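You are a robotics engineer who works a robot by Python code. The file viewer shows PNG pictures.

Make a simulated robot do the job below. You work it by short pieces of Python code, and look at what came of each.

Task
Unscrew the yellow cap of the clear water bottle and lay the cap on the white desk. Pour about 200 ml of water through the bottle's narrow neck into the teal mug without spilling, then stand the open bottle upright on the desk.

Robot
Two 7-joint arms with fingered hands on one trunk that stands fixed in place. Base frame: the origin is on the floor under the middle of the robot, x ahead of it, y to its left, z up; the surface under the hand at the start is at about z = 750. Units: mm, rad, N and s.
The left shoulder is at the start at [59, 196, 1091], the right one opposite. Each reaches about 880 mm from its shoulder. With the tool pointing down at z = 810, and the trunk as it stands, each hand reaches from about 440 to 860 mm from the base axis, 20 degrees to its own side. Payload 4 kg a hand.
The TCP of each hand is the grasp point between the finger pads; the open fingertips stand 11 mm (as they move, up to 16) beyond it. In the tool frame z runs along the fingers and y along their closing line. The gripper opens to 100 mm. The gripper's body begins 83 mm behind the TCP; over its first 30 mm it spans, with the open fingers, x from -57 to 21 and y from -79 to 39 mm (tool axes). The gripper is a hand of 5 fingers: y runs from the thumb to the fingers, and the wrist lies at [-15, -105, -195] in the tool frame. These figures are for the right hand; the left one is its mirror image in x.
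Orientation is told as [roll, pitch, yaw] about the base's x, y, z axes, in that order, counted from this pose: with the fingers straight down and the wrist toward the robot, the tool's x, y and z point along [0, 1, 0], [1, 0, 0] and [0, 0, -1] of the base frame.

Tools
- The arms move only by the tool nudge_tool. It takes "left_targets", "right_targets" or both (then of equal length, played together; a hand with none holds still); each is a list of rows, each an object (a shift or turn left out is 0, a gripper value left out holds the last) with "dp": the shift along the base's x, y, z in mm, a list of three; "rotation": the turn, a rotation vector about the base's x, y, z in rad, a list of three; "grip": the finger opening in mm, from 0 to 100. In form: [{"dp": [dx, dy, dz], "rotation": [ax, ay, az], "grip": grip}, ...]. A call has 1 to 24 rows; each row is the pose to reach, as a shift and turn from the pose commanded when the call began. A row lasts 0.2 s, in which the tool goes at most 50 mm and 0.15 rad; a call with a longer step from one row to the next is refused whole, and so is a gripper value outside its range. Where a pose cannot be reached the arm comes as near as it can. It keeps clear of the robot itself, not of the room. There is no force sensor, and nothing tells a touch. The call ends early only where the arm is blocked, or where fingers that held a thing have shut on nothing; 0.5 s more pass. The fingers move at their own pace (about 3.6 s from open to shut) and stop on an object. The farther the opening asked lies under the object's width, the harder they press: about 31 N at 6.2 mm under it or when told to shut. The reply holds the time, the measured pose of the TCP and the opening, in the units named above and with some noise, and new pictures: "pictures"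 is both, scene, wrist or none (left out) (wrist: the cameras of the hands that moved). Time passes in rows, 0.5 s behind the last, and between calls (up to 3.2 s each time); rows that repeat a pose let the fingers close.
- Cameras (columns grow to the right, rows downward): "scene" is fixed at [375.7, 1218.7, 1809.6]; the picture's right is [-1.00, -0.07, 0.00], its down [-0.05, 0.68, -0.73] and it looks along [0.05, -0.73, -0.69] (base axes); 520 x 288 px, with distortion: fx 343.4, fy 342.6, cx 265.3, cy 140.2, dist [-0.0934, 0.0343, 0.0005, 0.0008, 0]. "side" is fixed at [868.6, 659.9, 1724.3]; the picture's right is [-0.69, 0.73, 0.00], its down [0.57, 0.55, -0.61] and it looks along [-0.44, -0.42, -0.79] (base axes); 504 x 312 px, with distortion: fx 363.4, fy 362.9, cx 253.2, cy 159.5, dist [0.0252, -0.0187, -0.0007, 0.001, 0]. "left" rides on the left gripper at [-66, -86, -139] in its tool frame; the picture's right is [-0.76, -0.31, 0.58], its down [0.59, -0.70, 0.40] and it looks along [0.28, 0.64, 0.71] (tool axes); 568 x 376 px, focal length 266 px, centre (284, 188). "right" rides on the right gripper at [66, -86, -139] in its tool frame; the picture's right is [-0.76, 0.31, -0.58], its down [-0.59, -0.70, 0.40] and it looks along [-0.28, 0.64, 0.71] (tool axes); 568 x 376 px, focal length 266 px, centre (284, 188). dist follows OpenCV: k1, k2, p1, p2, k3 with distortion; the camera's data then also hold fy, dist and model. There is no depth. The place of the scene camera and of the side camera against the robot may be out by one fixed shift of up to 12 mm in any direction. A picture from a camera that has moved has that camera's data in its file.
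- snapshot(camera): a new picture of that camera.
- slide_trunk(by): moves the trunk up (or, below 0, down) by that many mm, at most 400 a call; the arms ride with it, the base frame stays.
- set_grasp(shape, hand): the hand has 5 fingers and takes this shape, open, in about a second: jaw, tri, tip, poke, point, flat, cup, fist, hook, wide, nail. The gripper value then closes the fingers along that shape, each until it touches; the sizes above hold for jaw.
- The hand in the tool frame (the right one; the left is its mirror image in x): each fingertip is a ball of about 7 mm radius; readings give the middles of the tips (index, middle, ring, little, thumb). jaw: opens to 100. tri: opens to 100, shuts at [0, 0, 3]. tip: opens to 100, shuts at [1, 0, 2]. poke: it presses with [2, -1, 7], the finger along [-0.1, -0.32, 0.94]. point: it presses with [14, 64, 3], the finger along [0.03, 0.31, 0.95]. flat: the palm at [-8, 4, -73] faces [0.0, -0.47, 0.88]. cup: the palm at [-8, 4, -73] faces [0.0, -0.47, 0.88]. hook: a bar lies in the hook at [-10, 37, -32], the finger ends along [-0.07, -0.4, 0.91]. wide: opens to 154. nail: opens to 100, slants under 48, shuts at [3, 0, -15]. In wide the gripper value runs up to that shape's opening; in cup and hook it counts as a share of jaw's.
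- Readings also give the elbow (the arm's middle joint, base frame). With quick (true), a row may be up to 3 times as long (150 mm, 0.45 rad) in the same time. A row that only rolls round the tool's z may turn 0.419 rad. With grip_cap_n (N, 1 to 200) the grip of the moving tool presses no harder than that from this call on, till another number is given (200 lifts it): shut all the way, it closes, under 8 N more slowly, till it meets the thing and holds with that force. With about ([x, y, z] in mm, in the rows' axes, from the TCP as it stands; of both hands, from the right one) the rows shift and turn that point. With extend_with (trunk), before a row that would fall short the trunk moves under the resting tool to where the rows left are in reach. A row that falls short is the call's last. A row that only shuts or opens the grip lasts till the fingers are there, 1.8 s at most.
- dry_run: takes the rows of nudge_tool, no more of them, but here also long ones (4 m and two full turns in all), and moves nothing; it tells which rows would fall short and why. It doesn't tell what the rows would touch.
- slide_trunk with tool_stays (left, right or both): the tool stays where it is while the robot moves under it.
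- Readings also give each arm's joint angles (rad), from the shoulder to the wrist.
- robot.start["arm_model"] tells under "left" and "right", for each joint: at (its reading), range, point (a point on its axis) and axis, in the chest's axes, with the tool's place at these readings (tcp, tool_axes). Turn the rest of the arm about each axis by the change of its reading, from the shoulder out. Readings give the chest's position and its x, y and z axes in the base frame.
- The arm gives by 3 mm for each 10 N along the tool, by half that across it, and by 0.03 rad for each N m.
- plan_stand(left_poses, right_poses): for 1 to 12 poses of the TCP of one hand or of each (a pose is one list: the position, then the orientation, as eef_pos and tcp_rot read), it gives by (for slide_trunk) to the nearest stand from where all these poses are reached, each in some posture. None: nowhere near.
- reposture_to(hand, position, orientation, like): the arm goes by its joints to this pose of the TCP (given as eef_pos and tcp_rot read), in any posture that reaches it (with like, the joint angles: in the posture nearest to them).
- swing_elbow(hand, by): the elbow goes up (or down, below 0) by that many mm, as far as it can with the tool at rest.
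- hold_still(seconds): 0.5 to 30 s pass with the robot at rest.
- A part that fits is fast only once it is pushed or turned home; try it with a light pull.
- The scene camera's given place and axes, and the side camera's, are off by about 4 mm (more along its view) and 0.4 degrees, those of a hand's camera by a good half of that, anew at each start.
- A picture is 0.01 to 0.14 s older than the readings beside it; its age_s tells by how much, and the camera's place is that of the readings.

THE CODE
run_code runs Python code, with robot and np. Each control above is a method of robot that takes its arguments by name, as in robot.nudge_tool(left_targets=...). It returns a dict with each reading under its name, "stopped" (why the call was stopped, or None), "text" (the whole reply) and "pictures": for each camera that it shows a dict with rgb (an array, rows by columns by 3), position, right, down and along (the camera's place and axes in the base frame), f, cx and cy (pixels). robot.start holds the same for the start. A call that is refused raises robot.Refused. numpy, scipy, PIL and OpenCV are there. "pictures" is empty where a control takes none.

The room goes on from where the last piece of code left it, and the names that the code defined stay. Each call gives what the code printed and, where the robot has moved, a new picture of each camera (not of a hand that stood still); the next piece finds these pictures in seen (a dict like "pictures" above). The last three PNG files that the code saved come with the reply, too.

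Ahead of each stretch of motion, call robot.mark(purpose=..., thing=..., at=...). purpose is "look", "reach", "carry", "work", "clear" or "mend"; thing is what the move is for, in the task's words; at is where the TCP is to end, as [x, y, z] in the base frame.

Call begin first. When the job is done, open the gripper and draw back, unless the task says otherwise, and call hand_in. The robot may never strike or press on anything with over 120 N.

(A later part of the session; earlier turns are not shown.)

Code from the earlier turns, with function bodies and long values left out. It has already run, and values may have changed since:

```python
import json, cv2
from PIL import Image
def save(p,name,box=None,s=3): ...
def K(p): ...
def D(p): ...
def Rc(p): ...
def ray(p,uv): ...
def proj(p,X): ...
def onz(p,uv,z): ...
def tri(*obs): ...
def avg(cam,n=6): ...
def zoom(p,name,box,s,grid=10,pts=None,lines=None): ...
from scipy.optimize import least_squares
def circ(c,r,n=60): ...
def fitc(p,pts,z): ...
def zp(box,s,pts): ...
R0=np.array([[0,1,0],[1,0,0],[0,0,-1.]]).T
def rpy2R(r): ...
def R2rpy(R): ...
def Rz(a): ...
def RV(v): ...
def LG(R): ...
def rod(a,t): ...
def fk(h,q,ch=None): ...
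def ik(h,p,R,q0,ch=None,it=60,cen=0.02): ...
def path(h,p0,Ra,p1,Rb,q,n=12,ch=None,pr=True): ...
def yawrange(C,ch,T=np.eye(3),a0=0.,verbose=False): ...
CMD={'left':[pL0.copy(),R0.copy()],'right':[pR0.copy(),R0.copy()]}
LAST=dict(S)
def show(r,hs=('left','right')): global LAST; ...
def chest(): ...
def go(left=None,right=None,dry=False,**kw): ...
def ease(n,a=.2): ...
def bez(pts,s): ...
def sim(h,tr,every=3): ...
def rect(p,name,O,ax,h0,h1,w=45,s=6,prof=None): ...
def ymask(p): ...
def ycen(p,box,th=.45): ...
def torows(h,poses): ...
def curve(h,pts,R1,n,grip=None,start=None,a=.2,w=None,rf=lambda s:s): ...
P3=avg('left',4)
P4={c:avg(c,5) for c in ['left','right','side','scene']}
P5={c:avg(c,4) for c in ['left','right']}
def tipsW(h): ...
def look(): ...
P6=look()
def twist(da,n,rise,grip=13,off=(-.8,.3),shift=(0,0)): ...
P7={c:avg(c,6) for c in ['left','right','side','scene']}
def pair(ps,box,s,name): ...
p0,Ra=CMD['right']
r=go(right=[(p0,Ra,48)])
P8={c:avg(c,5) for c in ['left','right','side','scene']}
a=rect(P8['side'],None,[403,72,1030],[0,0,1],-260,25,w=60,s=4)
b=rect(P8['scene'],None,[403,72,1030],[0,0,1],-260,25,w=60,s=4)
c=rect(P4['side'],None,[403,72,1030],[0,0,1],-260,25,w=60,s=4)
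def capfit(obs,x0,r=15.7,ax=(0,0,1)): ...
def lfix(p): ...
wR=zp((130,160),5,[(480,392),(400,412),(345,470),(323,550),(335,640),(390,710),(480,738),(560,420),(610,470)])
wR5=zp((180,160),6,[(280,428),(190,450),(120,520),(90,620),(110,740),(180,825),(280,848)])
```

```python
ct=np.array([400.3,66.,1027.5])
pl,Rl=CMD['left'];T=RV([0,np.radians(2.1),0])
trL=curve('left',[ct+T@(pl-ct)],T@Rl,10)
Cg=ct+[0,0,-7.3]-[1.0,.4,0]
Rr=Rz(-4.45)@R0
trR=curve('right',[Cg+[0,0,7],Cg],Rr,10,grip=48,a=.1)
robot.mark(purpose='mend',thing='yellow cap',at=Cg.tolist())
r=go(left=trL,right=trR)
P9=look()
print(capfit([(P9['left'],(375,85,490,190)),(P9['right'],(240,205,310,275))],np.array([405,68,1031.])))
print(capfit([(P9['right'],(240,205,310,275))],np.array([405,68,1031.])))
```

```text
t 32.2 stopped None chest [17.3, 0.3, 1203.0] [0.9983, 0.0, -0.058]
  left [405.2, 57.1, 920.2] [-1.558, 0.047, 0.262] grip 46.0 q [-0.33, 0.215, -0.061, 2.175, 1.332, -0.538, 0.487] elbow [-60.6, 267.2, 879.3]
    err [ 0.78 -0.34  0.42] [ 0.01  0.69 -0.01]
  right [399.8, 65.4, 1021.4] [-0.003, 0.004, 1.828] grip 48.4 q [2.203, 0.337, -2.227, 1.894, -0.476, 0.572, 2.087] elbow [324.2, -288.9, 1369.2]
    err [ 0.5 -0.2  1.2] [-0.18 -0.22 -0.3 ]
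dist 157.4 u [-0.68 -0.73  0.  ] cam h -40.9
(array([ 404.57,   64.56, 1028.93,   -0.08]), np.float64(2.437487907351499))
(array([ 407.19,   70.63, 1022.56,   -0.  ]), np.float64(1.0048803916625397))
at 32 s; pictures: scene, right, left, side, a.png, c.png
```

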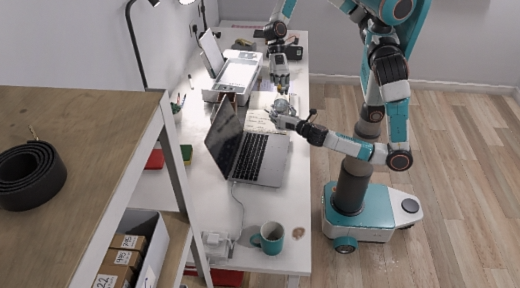

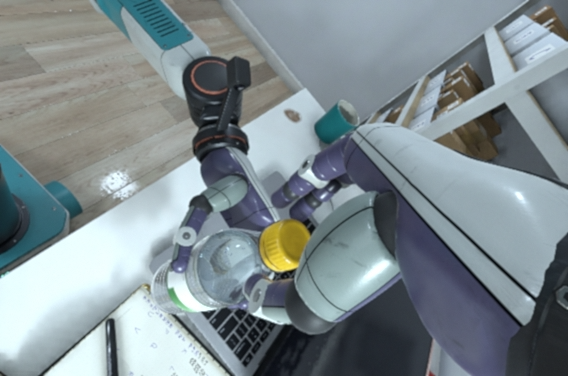

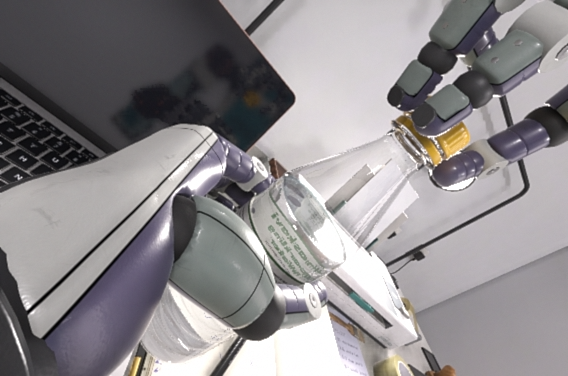

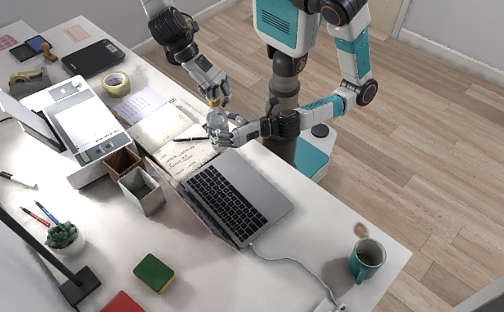

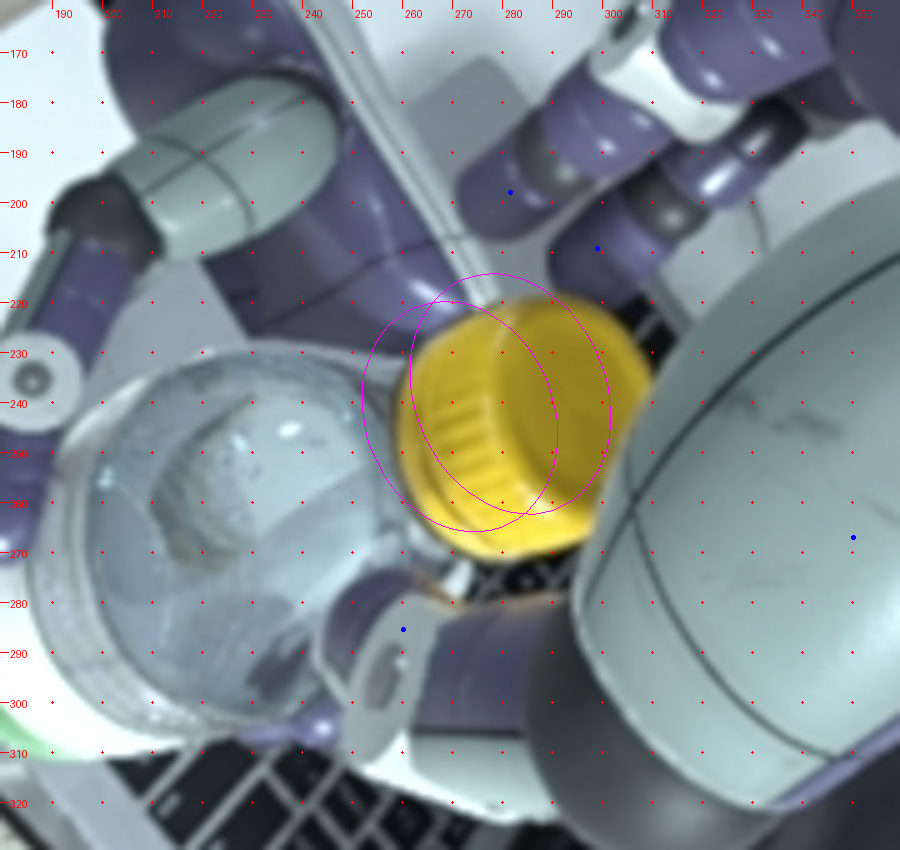

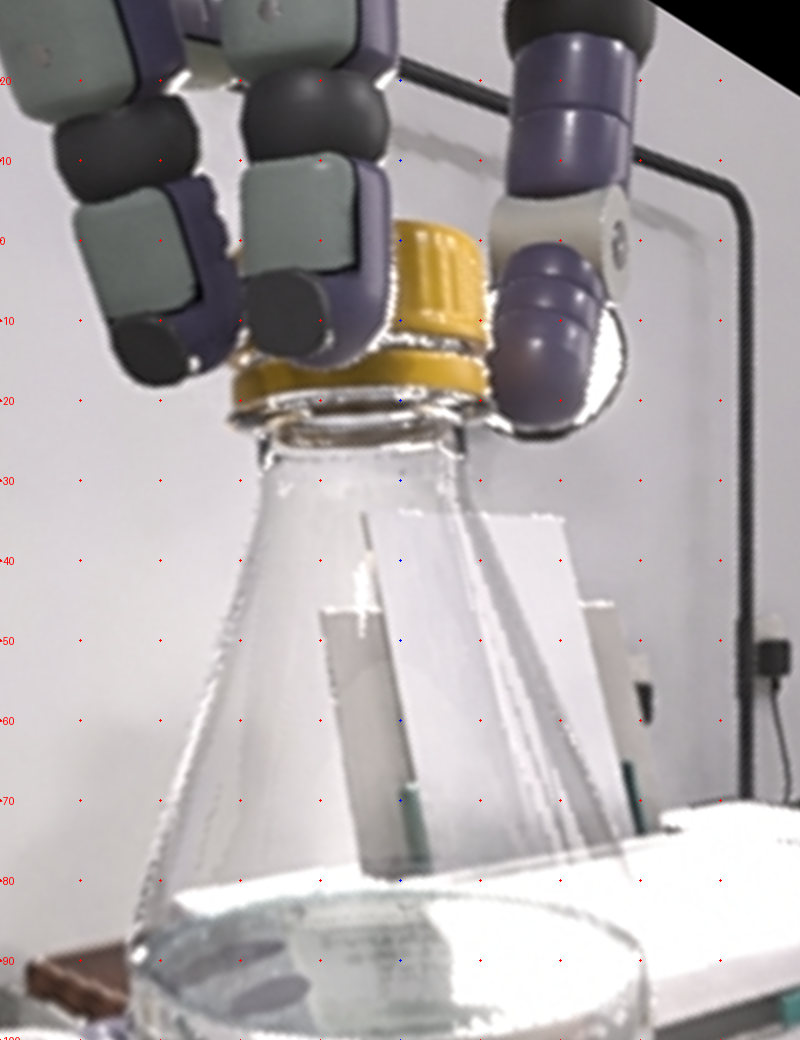

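```python
pl,Rl=CMD['left'];T=RV([np.radians(.8),np.radians(-2.5),0])
r=go(left=curve('left',[pl],T@Rl,3,grip=0));print(r['left_fingertips'])
def rcam(p,h='right'):
    # camera in tool frame
    Rt=rpy2R(LAST[h+'_tcp_rot']);t=np.array(LAST[h+'_eef_pos'])
    return Rt.T@(p['position']-t),Rc(p)@Rt
sgn={'right':1,'left':-1}
def toolcam(p,h):
    s=sgn[h];q=dict(p);q['position']=np.array([66.*s,-86,-139])
    q['right']=np.array([-0.7565,0.308*s,-0.577*s]);q['down']=np.array([-.5895*s,-.7033,.3973]);q['along']=np.array([-.2833*s,.6407,.7136]);return q
def look(d=7):
    P={c:avg(c,3) for c in ['left','right']};q=toolcam(P['right'],'right')
    zoom(q,'a.png',(220,180,340,300),8,pts=proj(q,LAST['right_fingertips']),lines=[proj(q,circ([0,0,dz],rr)) for dz,rr in ((-d,13),(-d+14,15.7))])
    rect(P['left'],'c.png',[*LAST['right_eef_pos'][:2],1031],[0,0,1],-100,25,w=45,s=8)
    return P
P10=look()
q=toolcam(P6['right'],'right');zoom(q,'b.png',(220,180,340,300),8,lines=[proj(q,circ([0,0,dz],rr)) for dz,rr in ((-3.5,13),(10.5,15.7))])
```

```text
t 33.1 stopped None chest [17.4, 0.3, 1203.0] [0.9983, 0.0, -0.0581]
  left [404.9, 55.5, 918.8] [-1.563, 0.004, 0.266] grip 45.4 q [-0.33, 0.223, -0.07, 2.157, 1.41, -0.508, 0.38] elbow [-59.7, 270.7, 882.7]
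    err [ 0.48 -1.94 -0.98] [-0.43  0.74  0.23]
[[-5.5, 32.5, 4.6], [11.5, 31.8, 2.7], [27.0, 32.0, 0.4], [43.1, 34.1, -13.1], [0.1, -33.7, 2.6]]
dist 153.4 u [-0.66 -0.75  0.  ] cam h -45.9
at 33 s; pictures: scene, side, a.png, c.png, b.png
```

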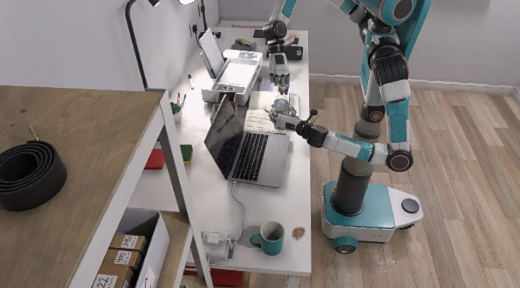

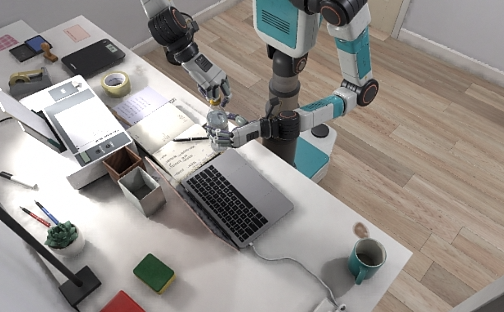

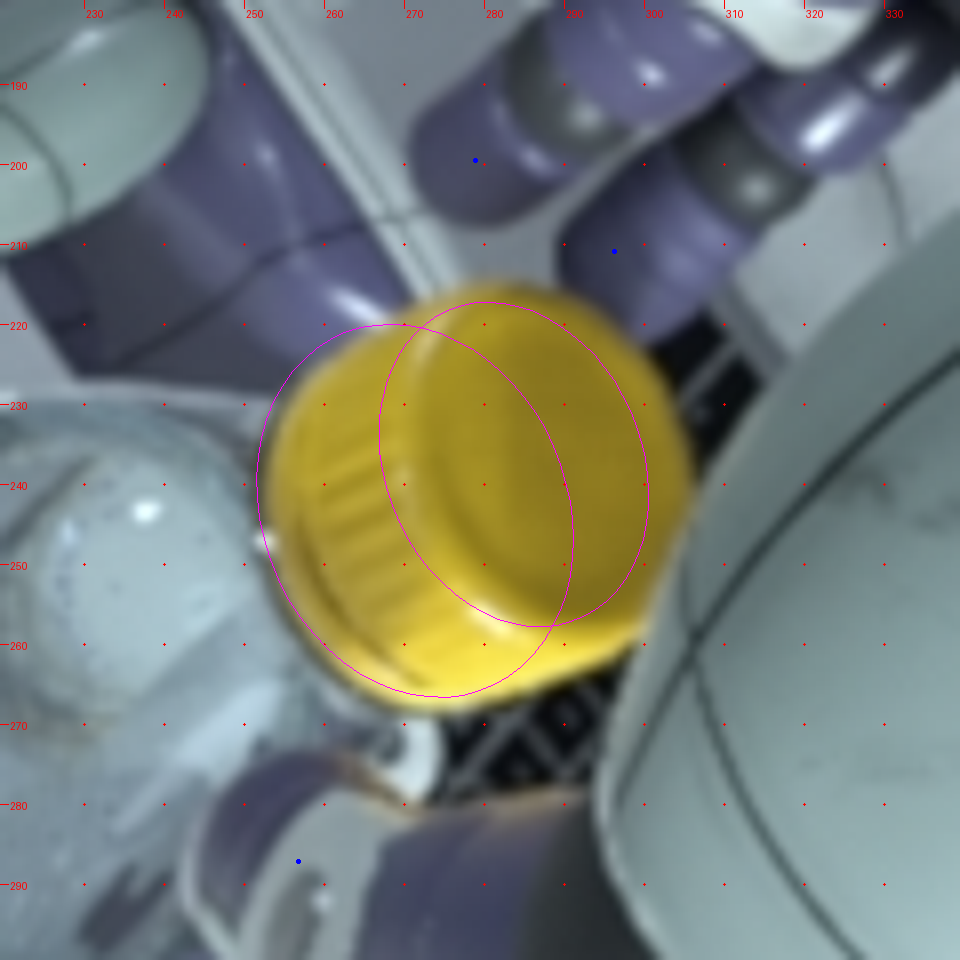

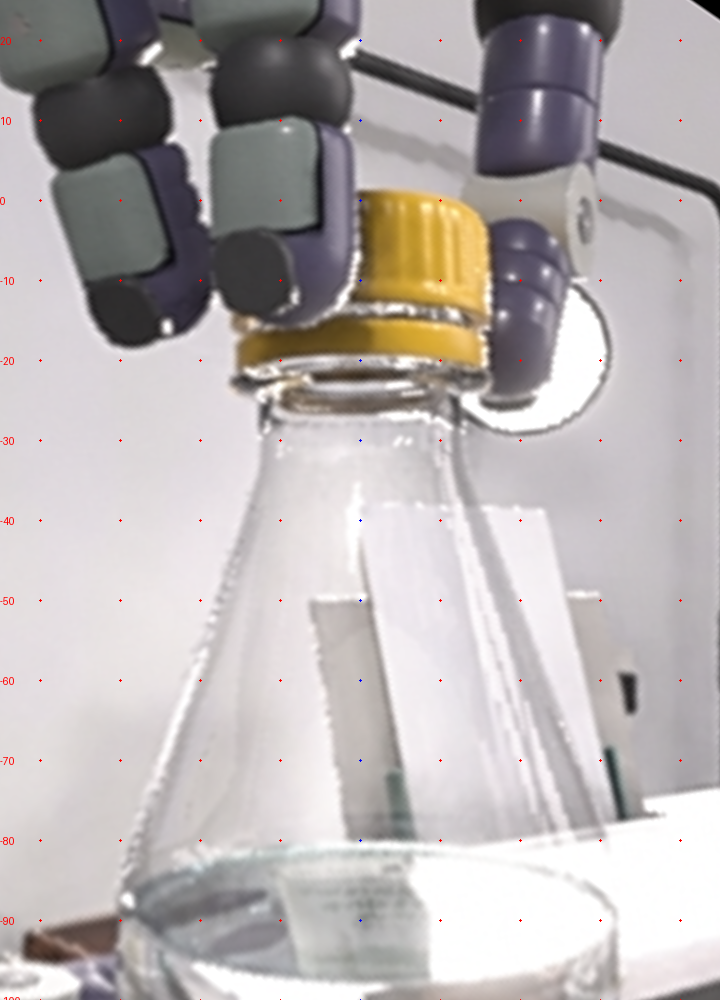

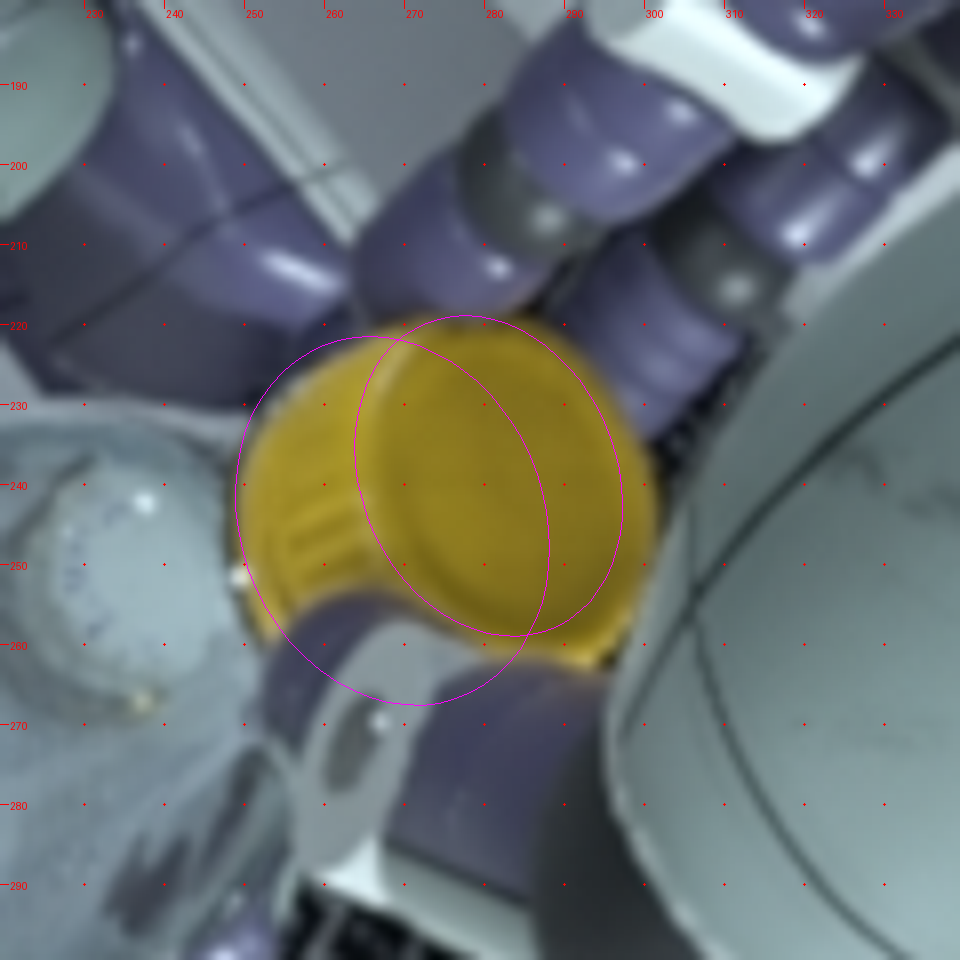

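```python
p0,Ra=CMD['right'];p1=p0+Ra@[-3.5,2.2,0]
r=go(right=[(p1,Ra,44),(p1,Ra,0)]);show(r,['left']);print(r['right_fingertips'],r['left_fingertips'])
P11=look()
```

```text
t 35.2 stopped None chest [17.4, 0.3, 1203.0] [0.9983, 0.0, -0.0581]
  right [402.1, 69.6, 1020.6] [-0.001, 0.003, 1.832] grip 19.4 q [2.197, 0.33, -2.222, 1.878, -0.473, 0.581, 2.084] elbow [328.3, -286.2, 1364.0]
    err [-0.01  0.97  0.4 ] [-0.15 -0.1  -0.07]
t 35.2 stopped None chest [17.4, 0.3, 1203.0] [0.9983, 0.0, -0.0581]
  left [405.1, 55.5, 918.8] [-1.563, 0.004, 0.266] grip 43.8 q [-0.33, 0.223, -0.07, 2.157, 1.41, -0.508, 0.38] elbow [-59.7, 270.7, 882.7]
    err [ 0.68 -1.94 -0.98] [-0.43  0.74  0.23]
[[9.5, 16.3, 3.8], [-8.4, 16.6, 3.1], [-23.1, -17.9, -46.7], [-31.6, -17.5, -54.7], [0.1, -21.0, 2.6]] [[-4.8, 32.6, 4.1], [10.4, 30.1, 4.0], [27.5, 31.6, -0.3], [42.0, 32.4, -13.5], [-1.2, -34.1, 2.6]]
dist 152.1 u [-0.64 -0.77  0.  ] cam h -45.8
at 35 s; pictures: scene, right, side, a.png, c.png
```

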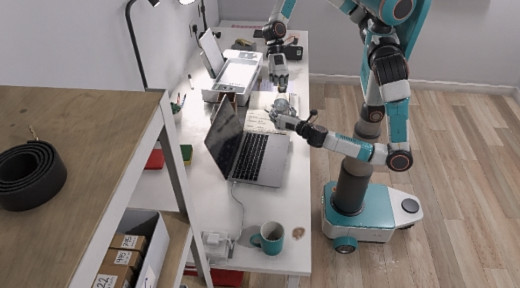

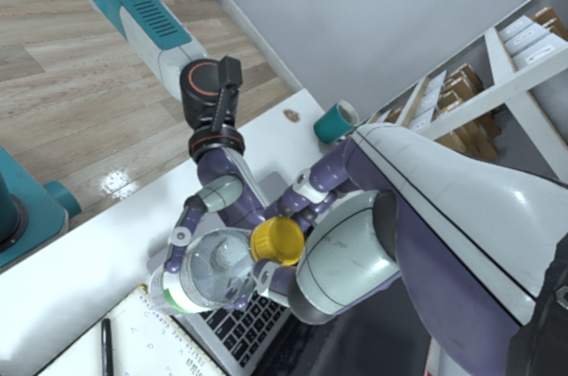

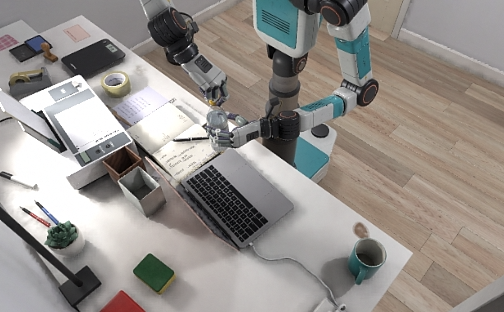

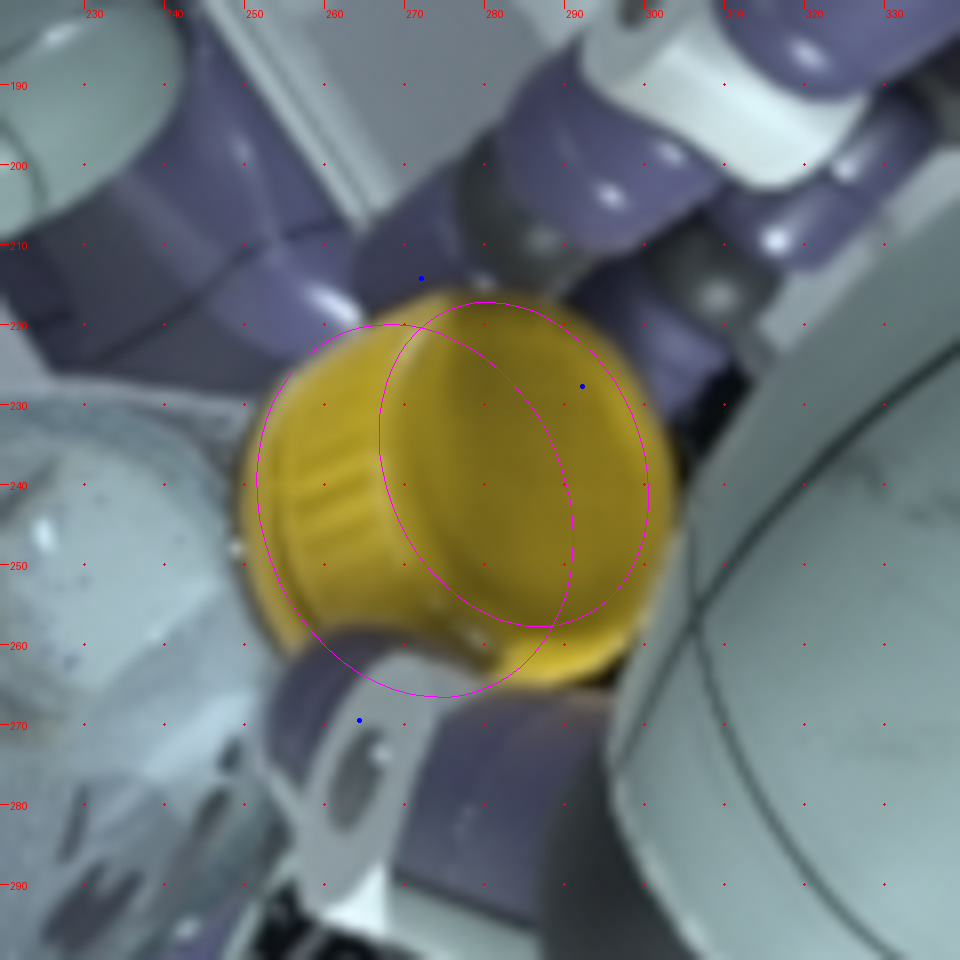

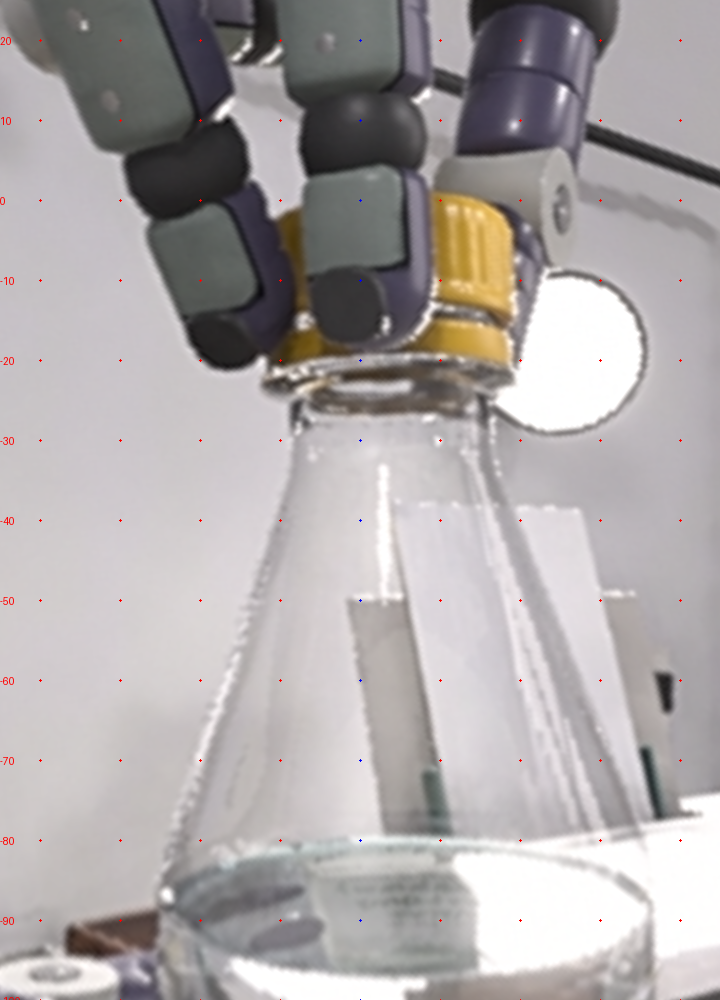

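```python
robot.mark(purpose='work',thing='yellow cap',at=CMD['right'][0].tolist())
r=go(right=twist(.4,7,.1,grip=0,off=(-.5,-.5)));show(r,['left']);print(r['right_fingertips'],r['left_fingertips'])
P12=look()
pair([P11['right'],P12['right']],(240,200,320,285),10,'b.png')
```

```text
t 37.2 stopped None chest [17.3, 0.1, 1203.0] [0.9983, 0.0, -0.058]
  right [402.4, 67.6, 1020.5] [-0.001, 0.004, 2.229] grip 10.1 q [2.061, 0.305, -2.087, 1.71, -0.489, 0.92, 1.766] elbow [347.2, -272.1, 1330.2]
    err [ 0.38 -0.77  0.2 ] [-0.15 -0.19 -0.24]
t 37.2 stopped None chest [17.3, 0.1, 1203.0] [0.9983, 0.0, -0.058]
  left [405.0, 55.7, 918.5] [-1.564, 0.008, 0.268] grip 42.1 q [-0.332, 0.222, -0.07, 2.157, 1.408, -0.506, 0.384] elbow [-63.0, 271.6, 880.8]
    err [ 0.58 -1.74 -1.28] [-0.55  0.94  0.34]
[[12.9, 11.5, 2.4], [-9.8, 19.3, 3.6], [-22.7, -18.6, -55.3], [-32.3, -16.6, -63.5], [4.0, -18.0, 2.0]] [[-4.8, 32.6, 4.1], [10.4, 30.1, 4.0], [27.5, 31.6, -0.3], [43.2, 31.9, -12.2], [-1.4, -33.3, 4.0]]
dist 153.8 u [-0.65 -0.76  0.  ] cam h -45.8
at 37 s; pictures: scene, right, side, a.png, c.png, b.png
```

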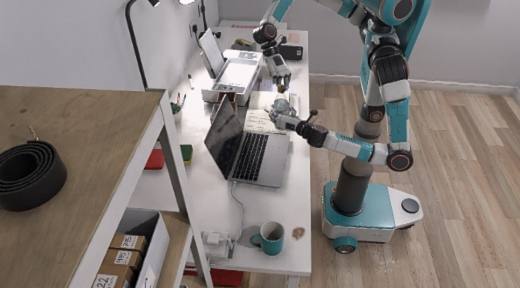

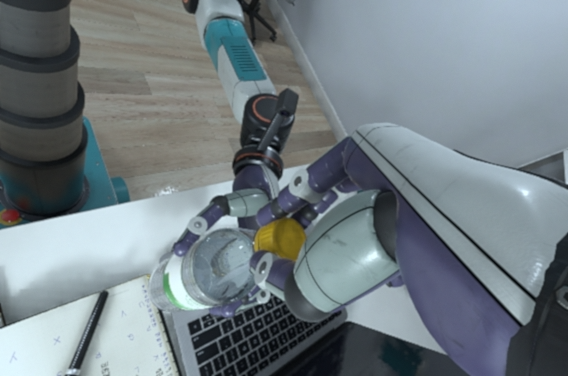

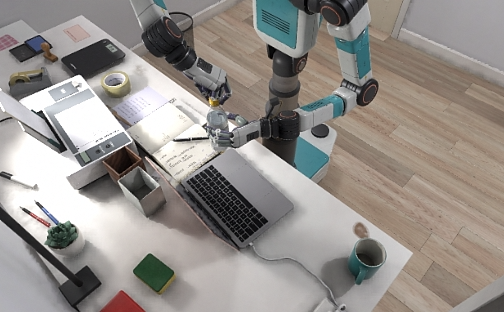

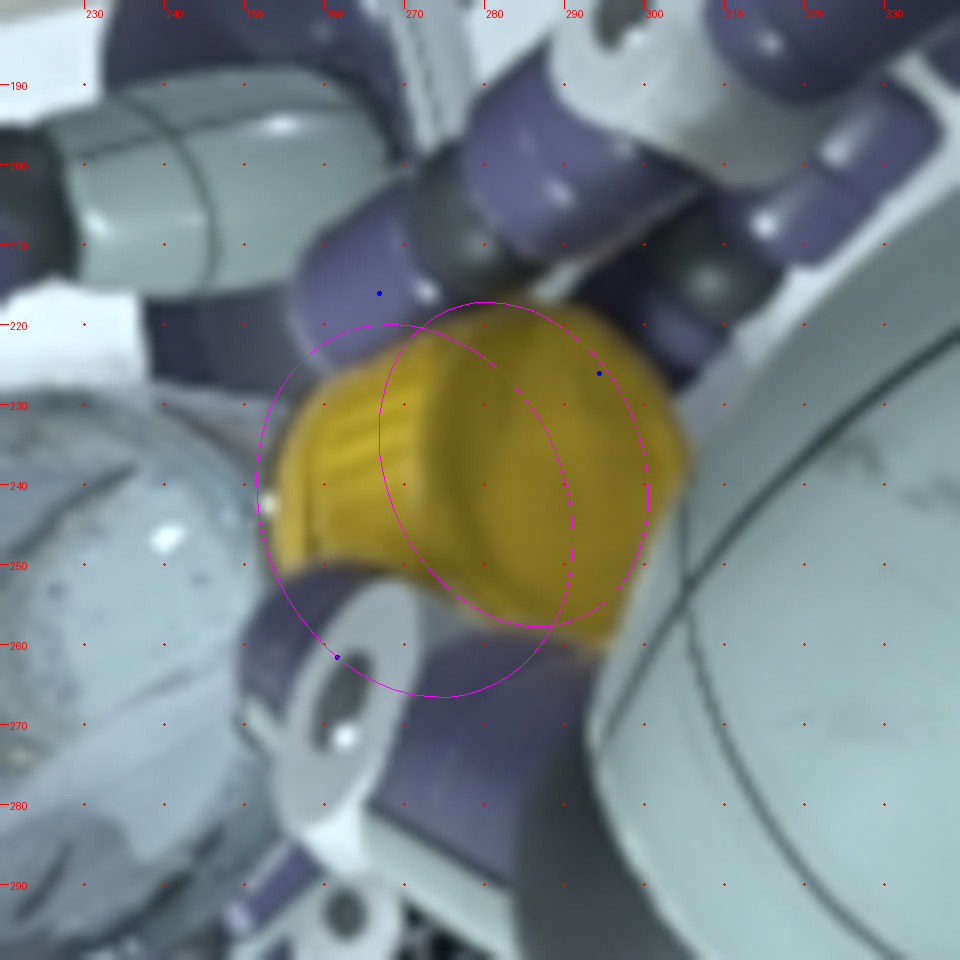

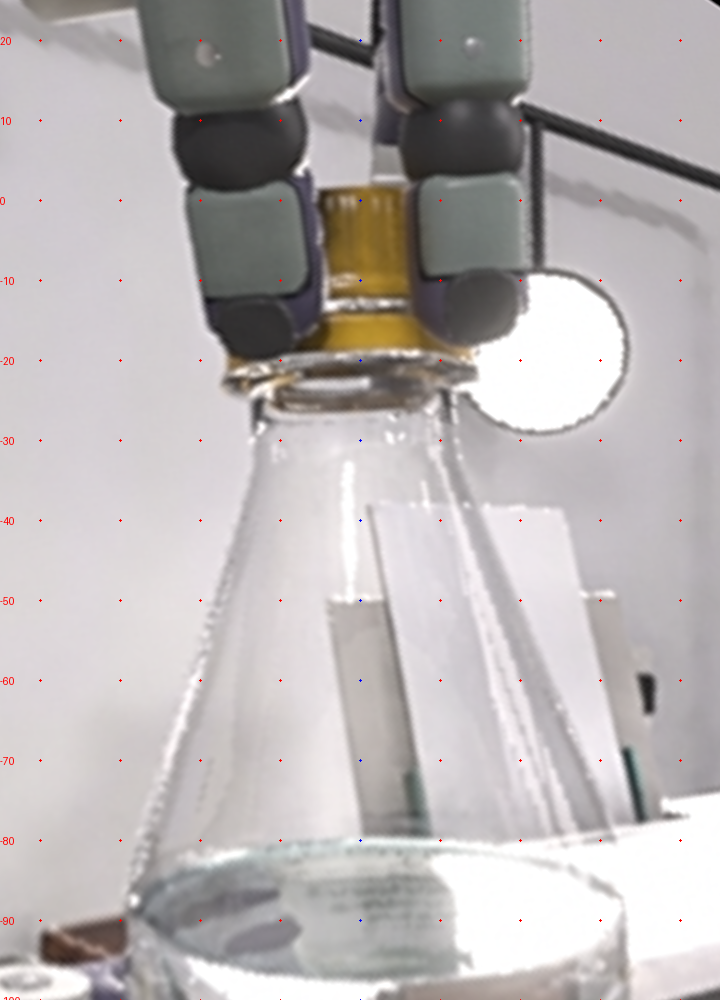

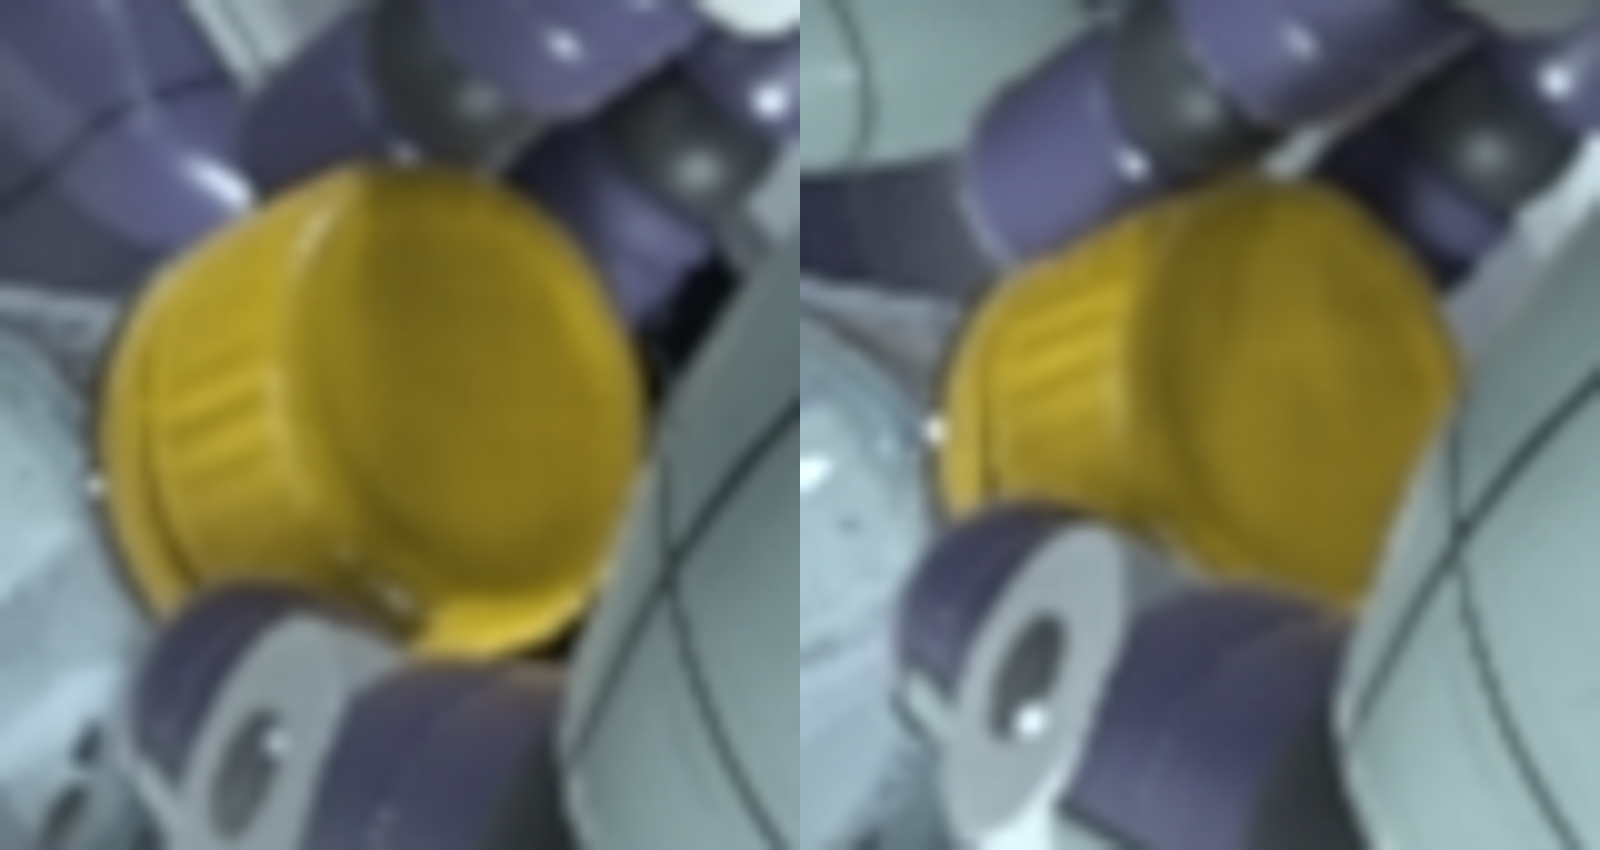

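```python
def rectc(p,guess):
    x,_=capfit([(p,(375,85,490,190))],np.array(guess,float))
    return x[:3]
ims=[];un=[]
for p,g in [(P3,[622,535,965]),(P4['left'],[403,61,1031]),(P7['left'],[405,75,1028]),(P8['left'],[400,65,1027])]:
    c=rectc(p,g);print(c)
    ims.append(np.array(rect(p,None,c,[0,0,1],-28,8,w=20,s=20)))
Image.fromarray(np.vstack([np.hstack(ims[:2]),np.hstack(ims[2:])])).save('a.png')
```

```text
[631.88 535.78 968.59]
dist 162.0 u [ 0.38 -0.92  0.  ] cam h -49.0
[ 409.5    54.85 1033.68]
dist 165.6 u [-0.68 -0.74  0.  ] cam h -49.7
[ 413.58   68.07 1029.85]
dist 159.0 u [-0.64 -0.77  0.  ] cam h -45.0
[ 404.77   60.92 1028.8 ]
dist 157.9 u [-0.68 -0.73  0.  ] cam h -44.7
at 37 s; pictures: a.png
```

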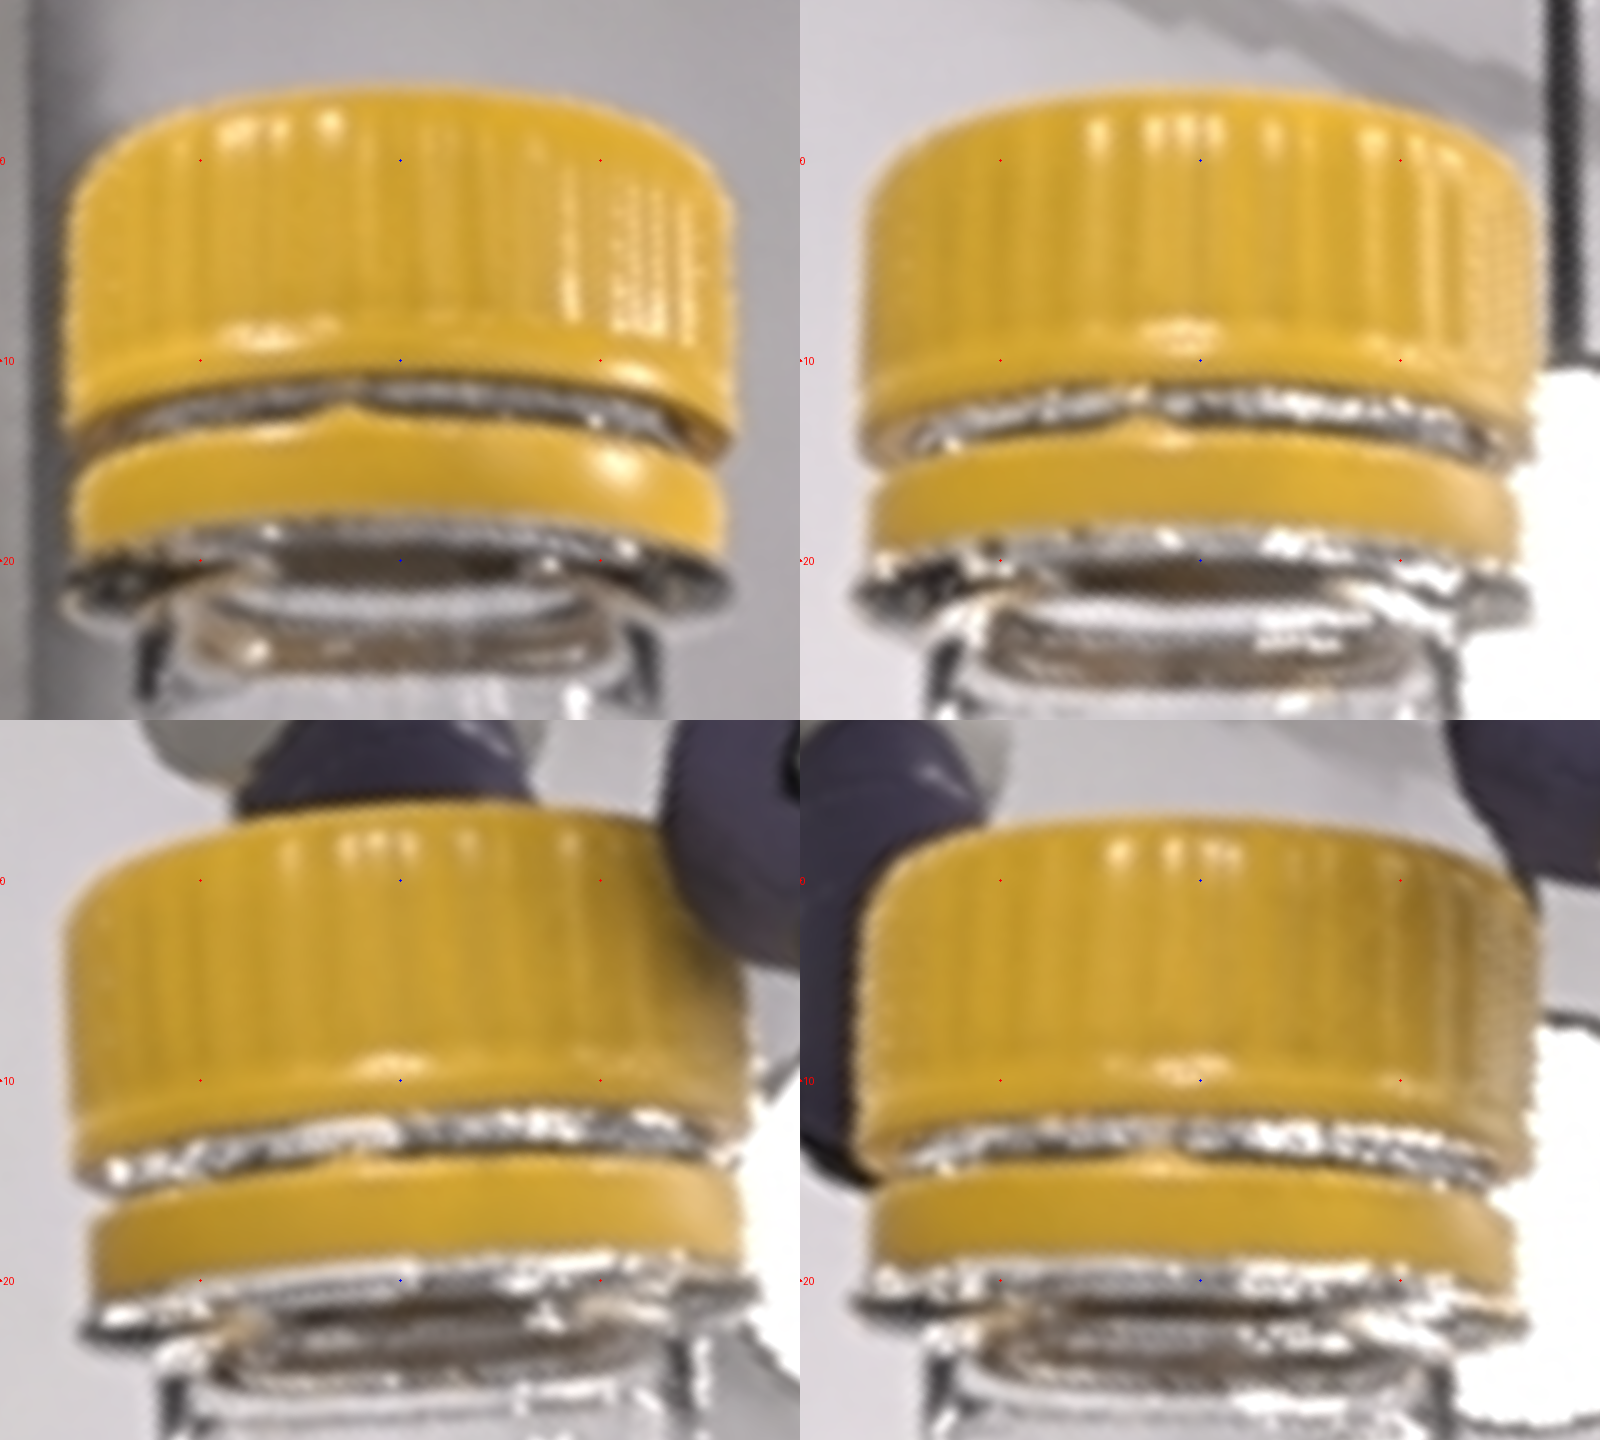

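```python
P12['left']=avg('left',8)
def nb(p):  # rectify about the bottle axis in the left tool frame
    return toolcam(p,'left')
ims=[]
seq=[('P4',P4['left']),('P6',P6['left']),('P8',P8['left']),('P10',P10['left']),('P11',P11['left']),('P12',P12['left'])]
for n,p in seq:
    ims.append(np.array(rect(nb(p),None,[-110,-2.7,-6.5],[-1,0,0],-28,8,w=20,s=14)))
Image.fromarray(np.vstack([np.hstack(ims[:3]),np.hstack(ims[3:])])).save('a.png')
import matplotlib;matplotlib.use('Agg');import matplotlib.pyplot as plt
```

```text
dist 156.5 u [ 0.   -0.85  0.53] cam h -44.0
dist 156.5 u [ 0.   -0.85  0.53] cam h -44.0
dist 156.5 u [ 0.   -0.85  0.53] cam h -44.0
dist 156.5 u [ 0.   -0.85  0.53] cam h -44.0
dist 156.5 u [ 0.   -0.85  0.53] cam h -44.0
dist 156.5 u [ 0.   -0.85  0.53] cam h -44.0
Traceback (most recent call last):
  File "code30", line 10, in <module>
    import matplotlib;matplotlib.use('Agg');import matplotlib.pyplot as plt
    ^^^^^^^^^^^^^^^^^
ModuleNotFoundError: No module named 'matplotlib'
at 37 s; pictures: a.png
```

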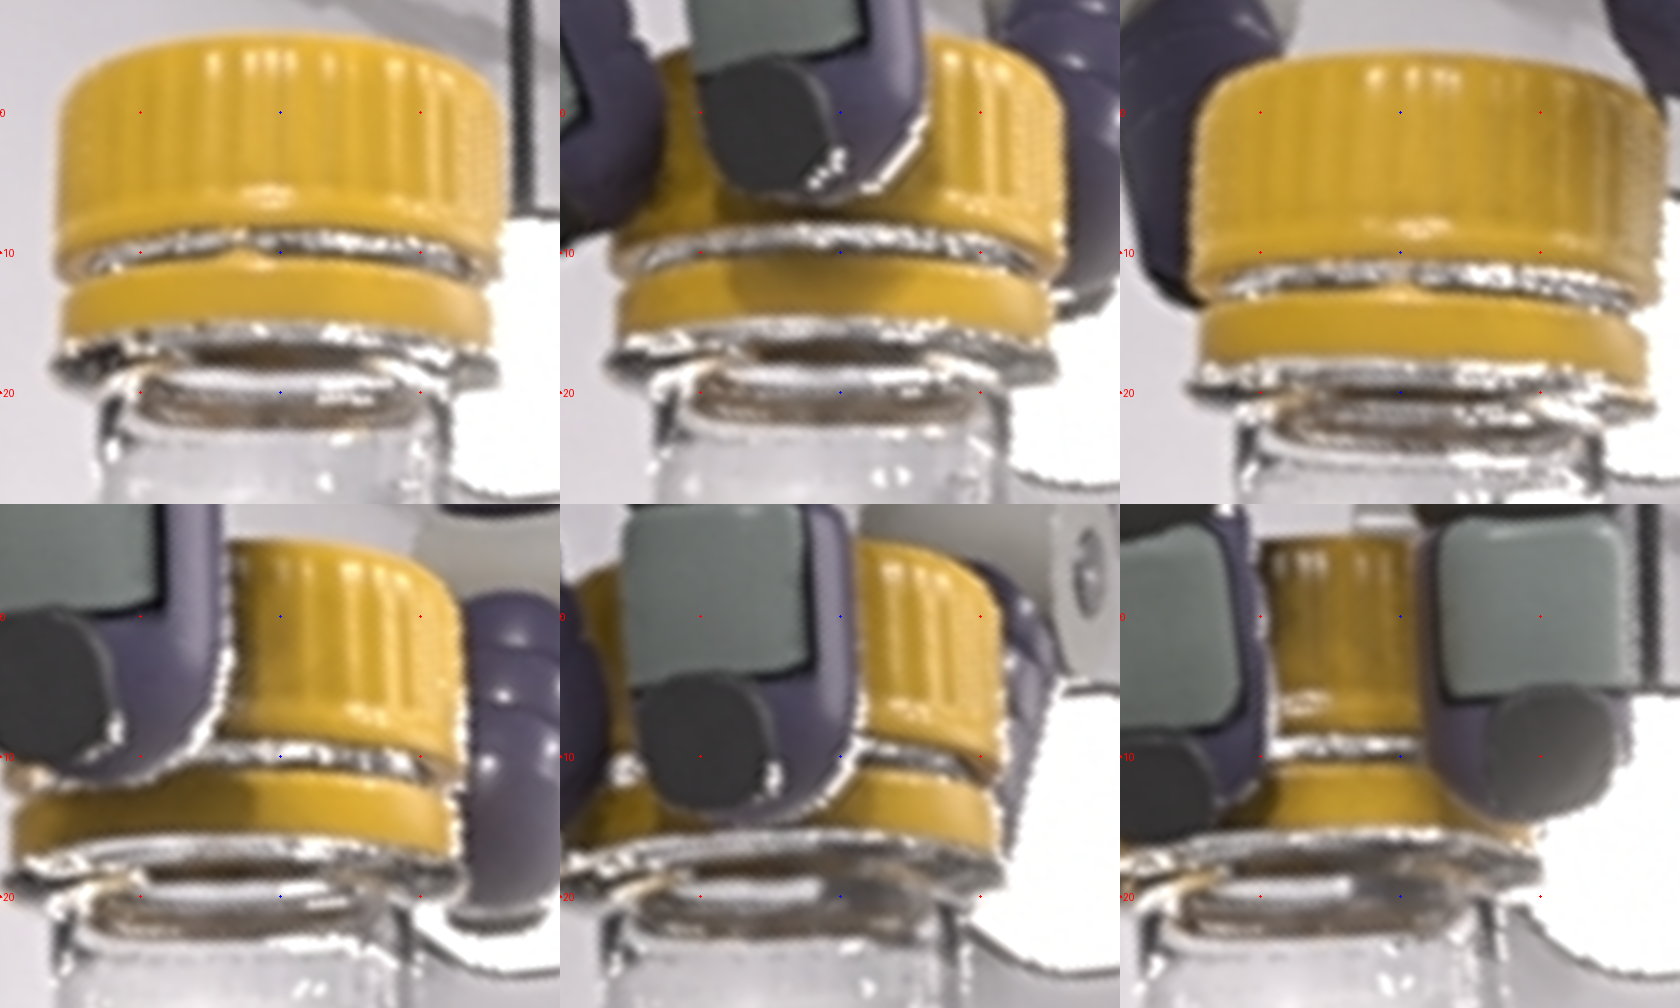

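```python
P12['right']=avg('right',8)
r=go(right=twist(.27,5,.1,grip=0,off=(0,-.5)));show(r,['left']);print(r['right_fingertips'],r['left_fingertips'])
P13=look();P13={c:avg(c,8) for c in ['left','right']}
pair([P12['right'],P13['right']],(240,200,320,285),10,'b.png')
ims=[np.array(rect(nb(p['left']),None,[-110,-2.7,-6.5],[-1,0,0],-28,8,w=30,s=14)) for p in (P12,P13)]
Image.fromarray(np.hstack(ims)).save('a.png')
```

```text
t 38.7 stopped None chest [17.4, 0.2, 1203.0] [0.9983, 0.0, -0.058]
  right [403.5, 66.8, 1020.3] [0.001, 0.005, 2.5] grip 2.8 q [2.002, 0.248, -2.03, 1.599, -0.506, 1.134, 1.567] elbow [358.2, -253.3, 1313.2]
    err [ 1.57 -1.47 -0.1 ] [-0.22 -0.2  -0.18]
t 38.7 stopped None chest [17.4, 0.2, 1203.0] [0.9983, 0.0, -0.058]
  left [404.7, 58.4, 919.8] [-1.564, 0.016, 0.262] grip 42.8 q [-0.328, 0.227, -0.066, 2.161, 1.403, -0.513, 0.403] elbow [-62.5, 270.2, 880.8]
    err [0.28 0.96 0.02] [-0.66  1.39  0.  ]
[[6.8, -6.1, -3.0], [-6.6, 21.3, 7.3], [-22.7, -18.6, -55.3], [-32.3, -16.6, -63.5], [-2.0, -11.1, 1.7]] [[-5.6, 35.3, 4.1], [10.8, 30.3, 3.9], [27.8, 32.0, 0.6], [42.9, 30.6, -11.9], [-2.1, -32.3, 3.4]]
dist 154.8 u [-0.66 -0.75  0.  ] cam h -45.3
dist 156.5 u [ 0.   -0.85  0.53] cam h -44.0
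dist 156.5 u [ 0.   -0.85  0.53] cam h -44.0
at 39 s; pictures: scene, right, side, c.png, b.png, a.png
```

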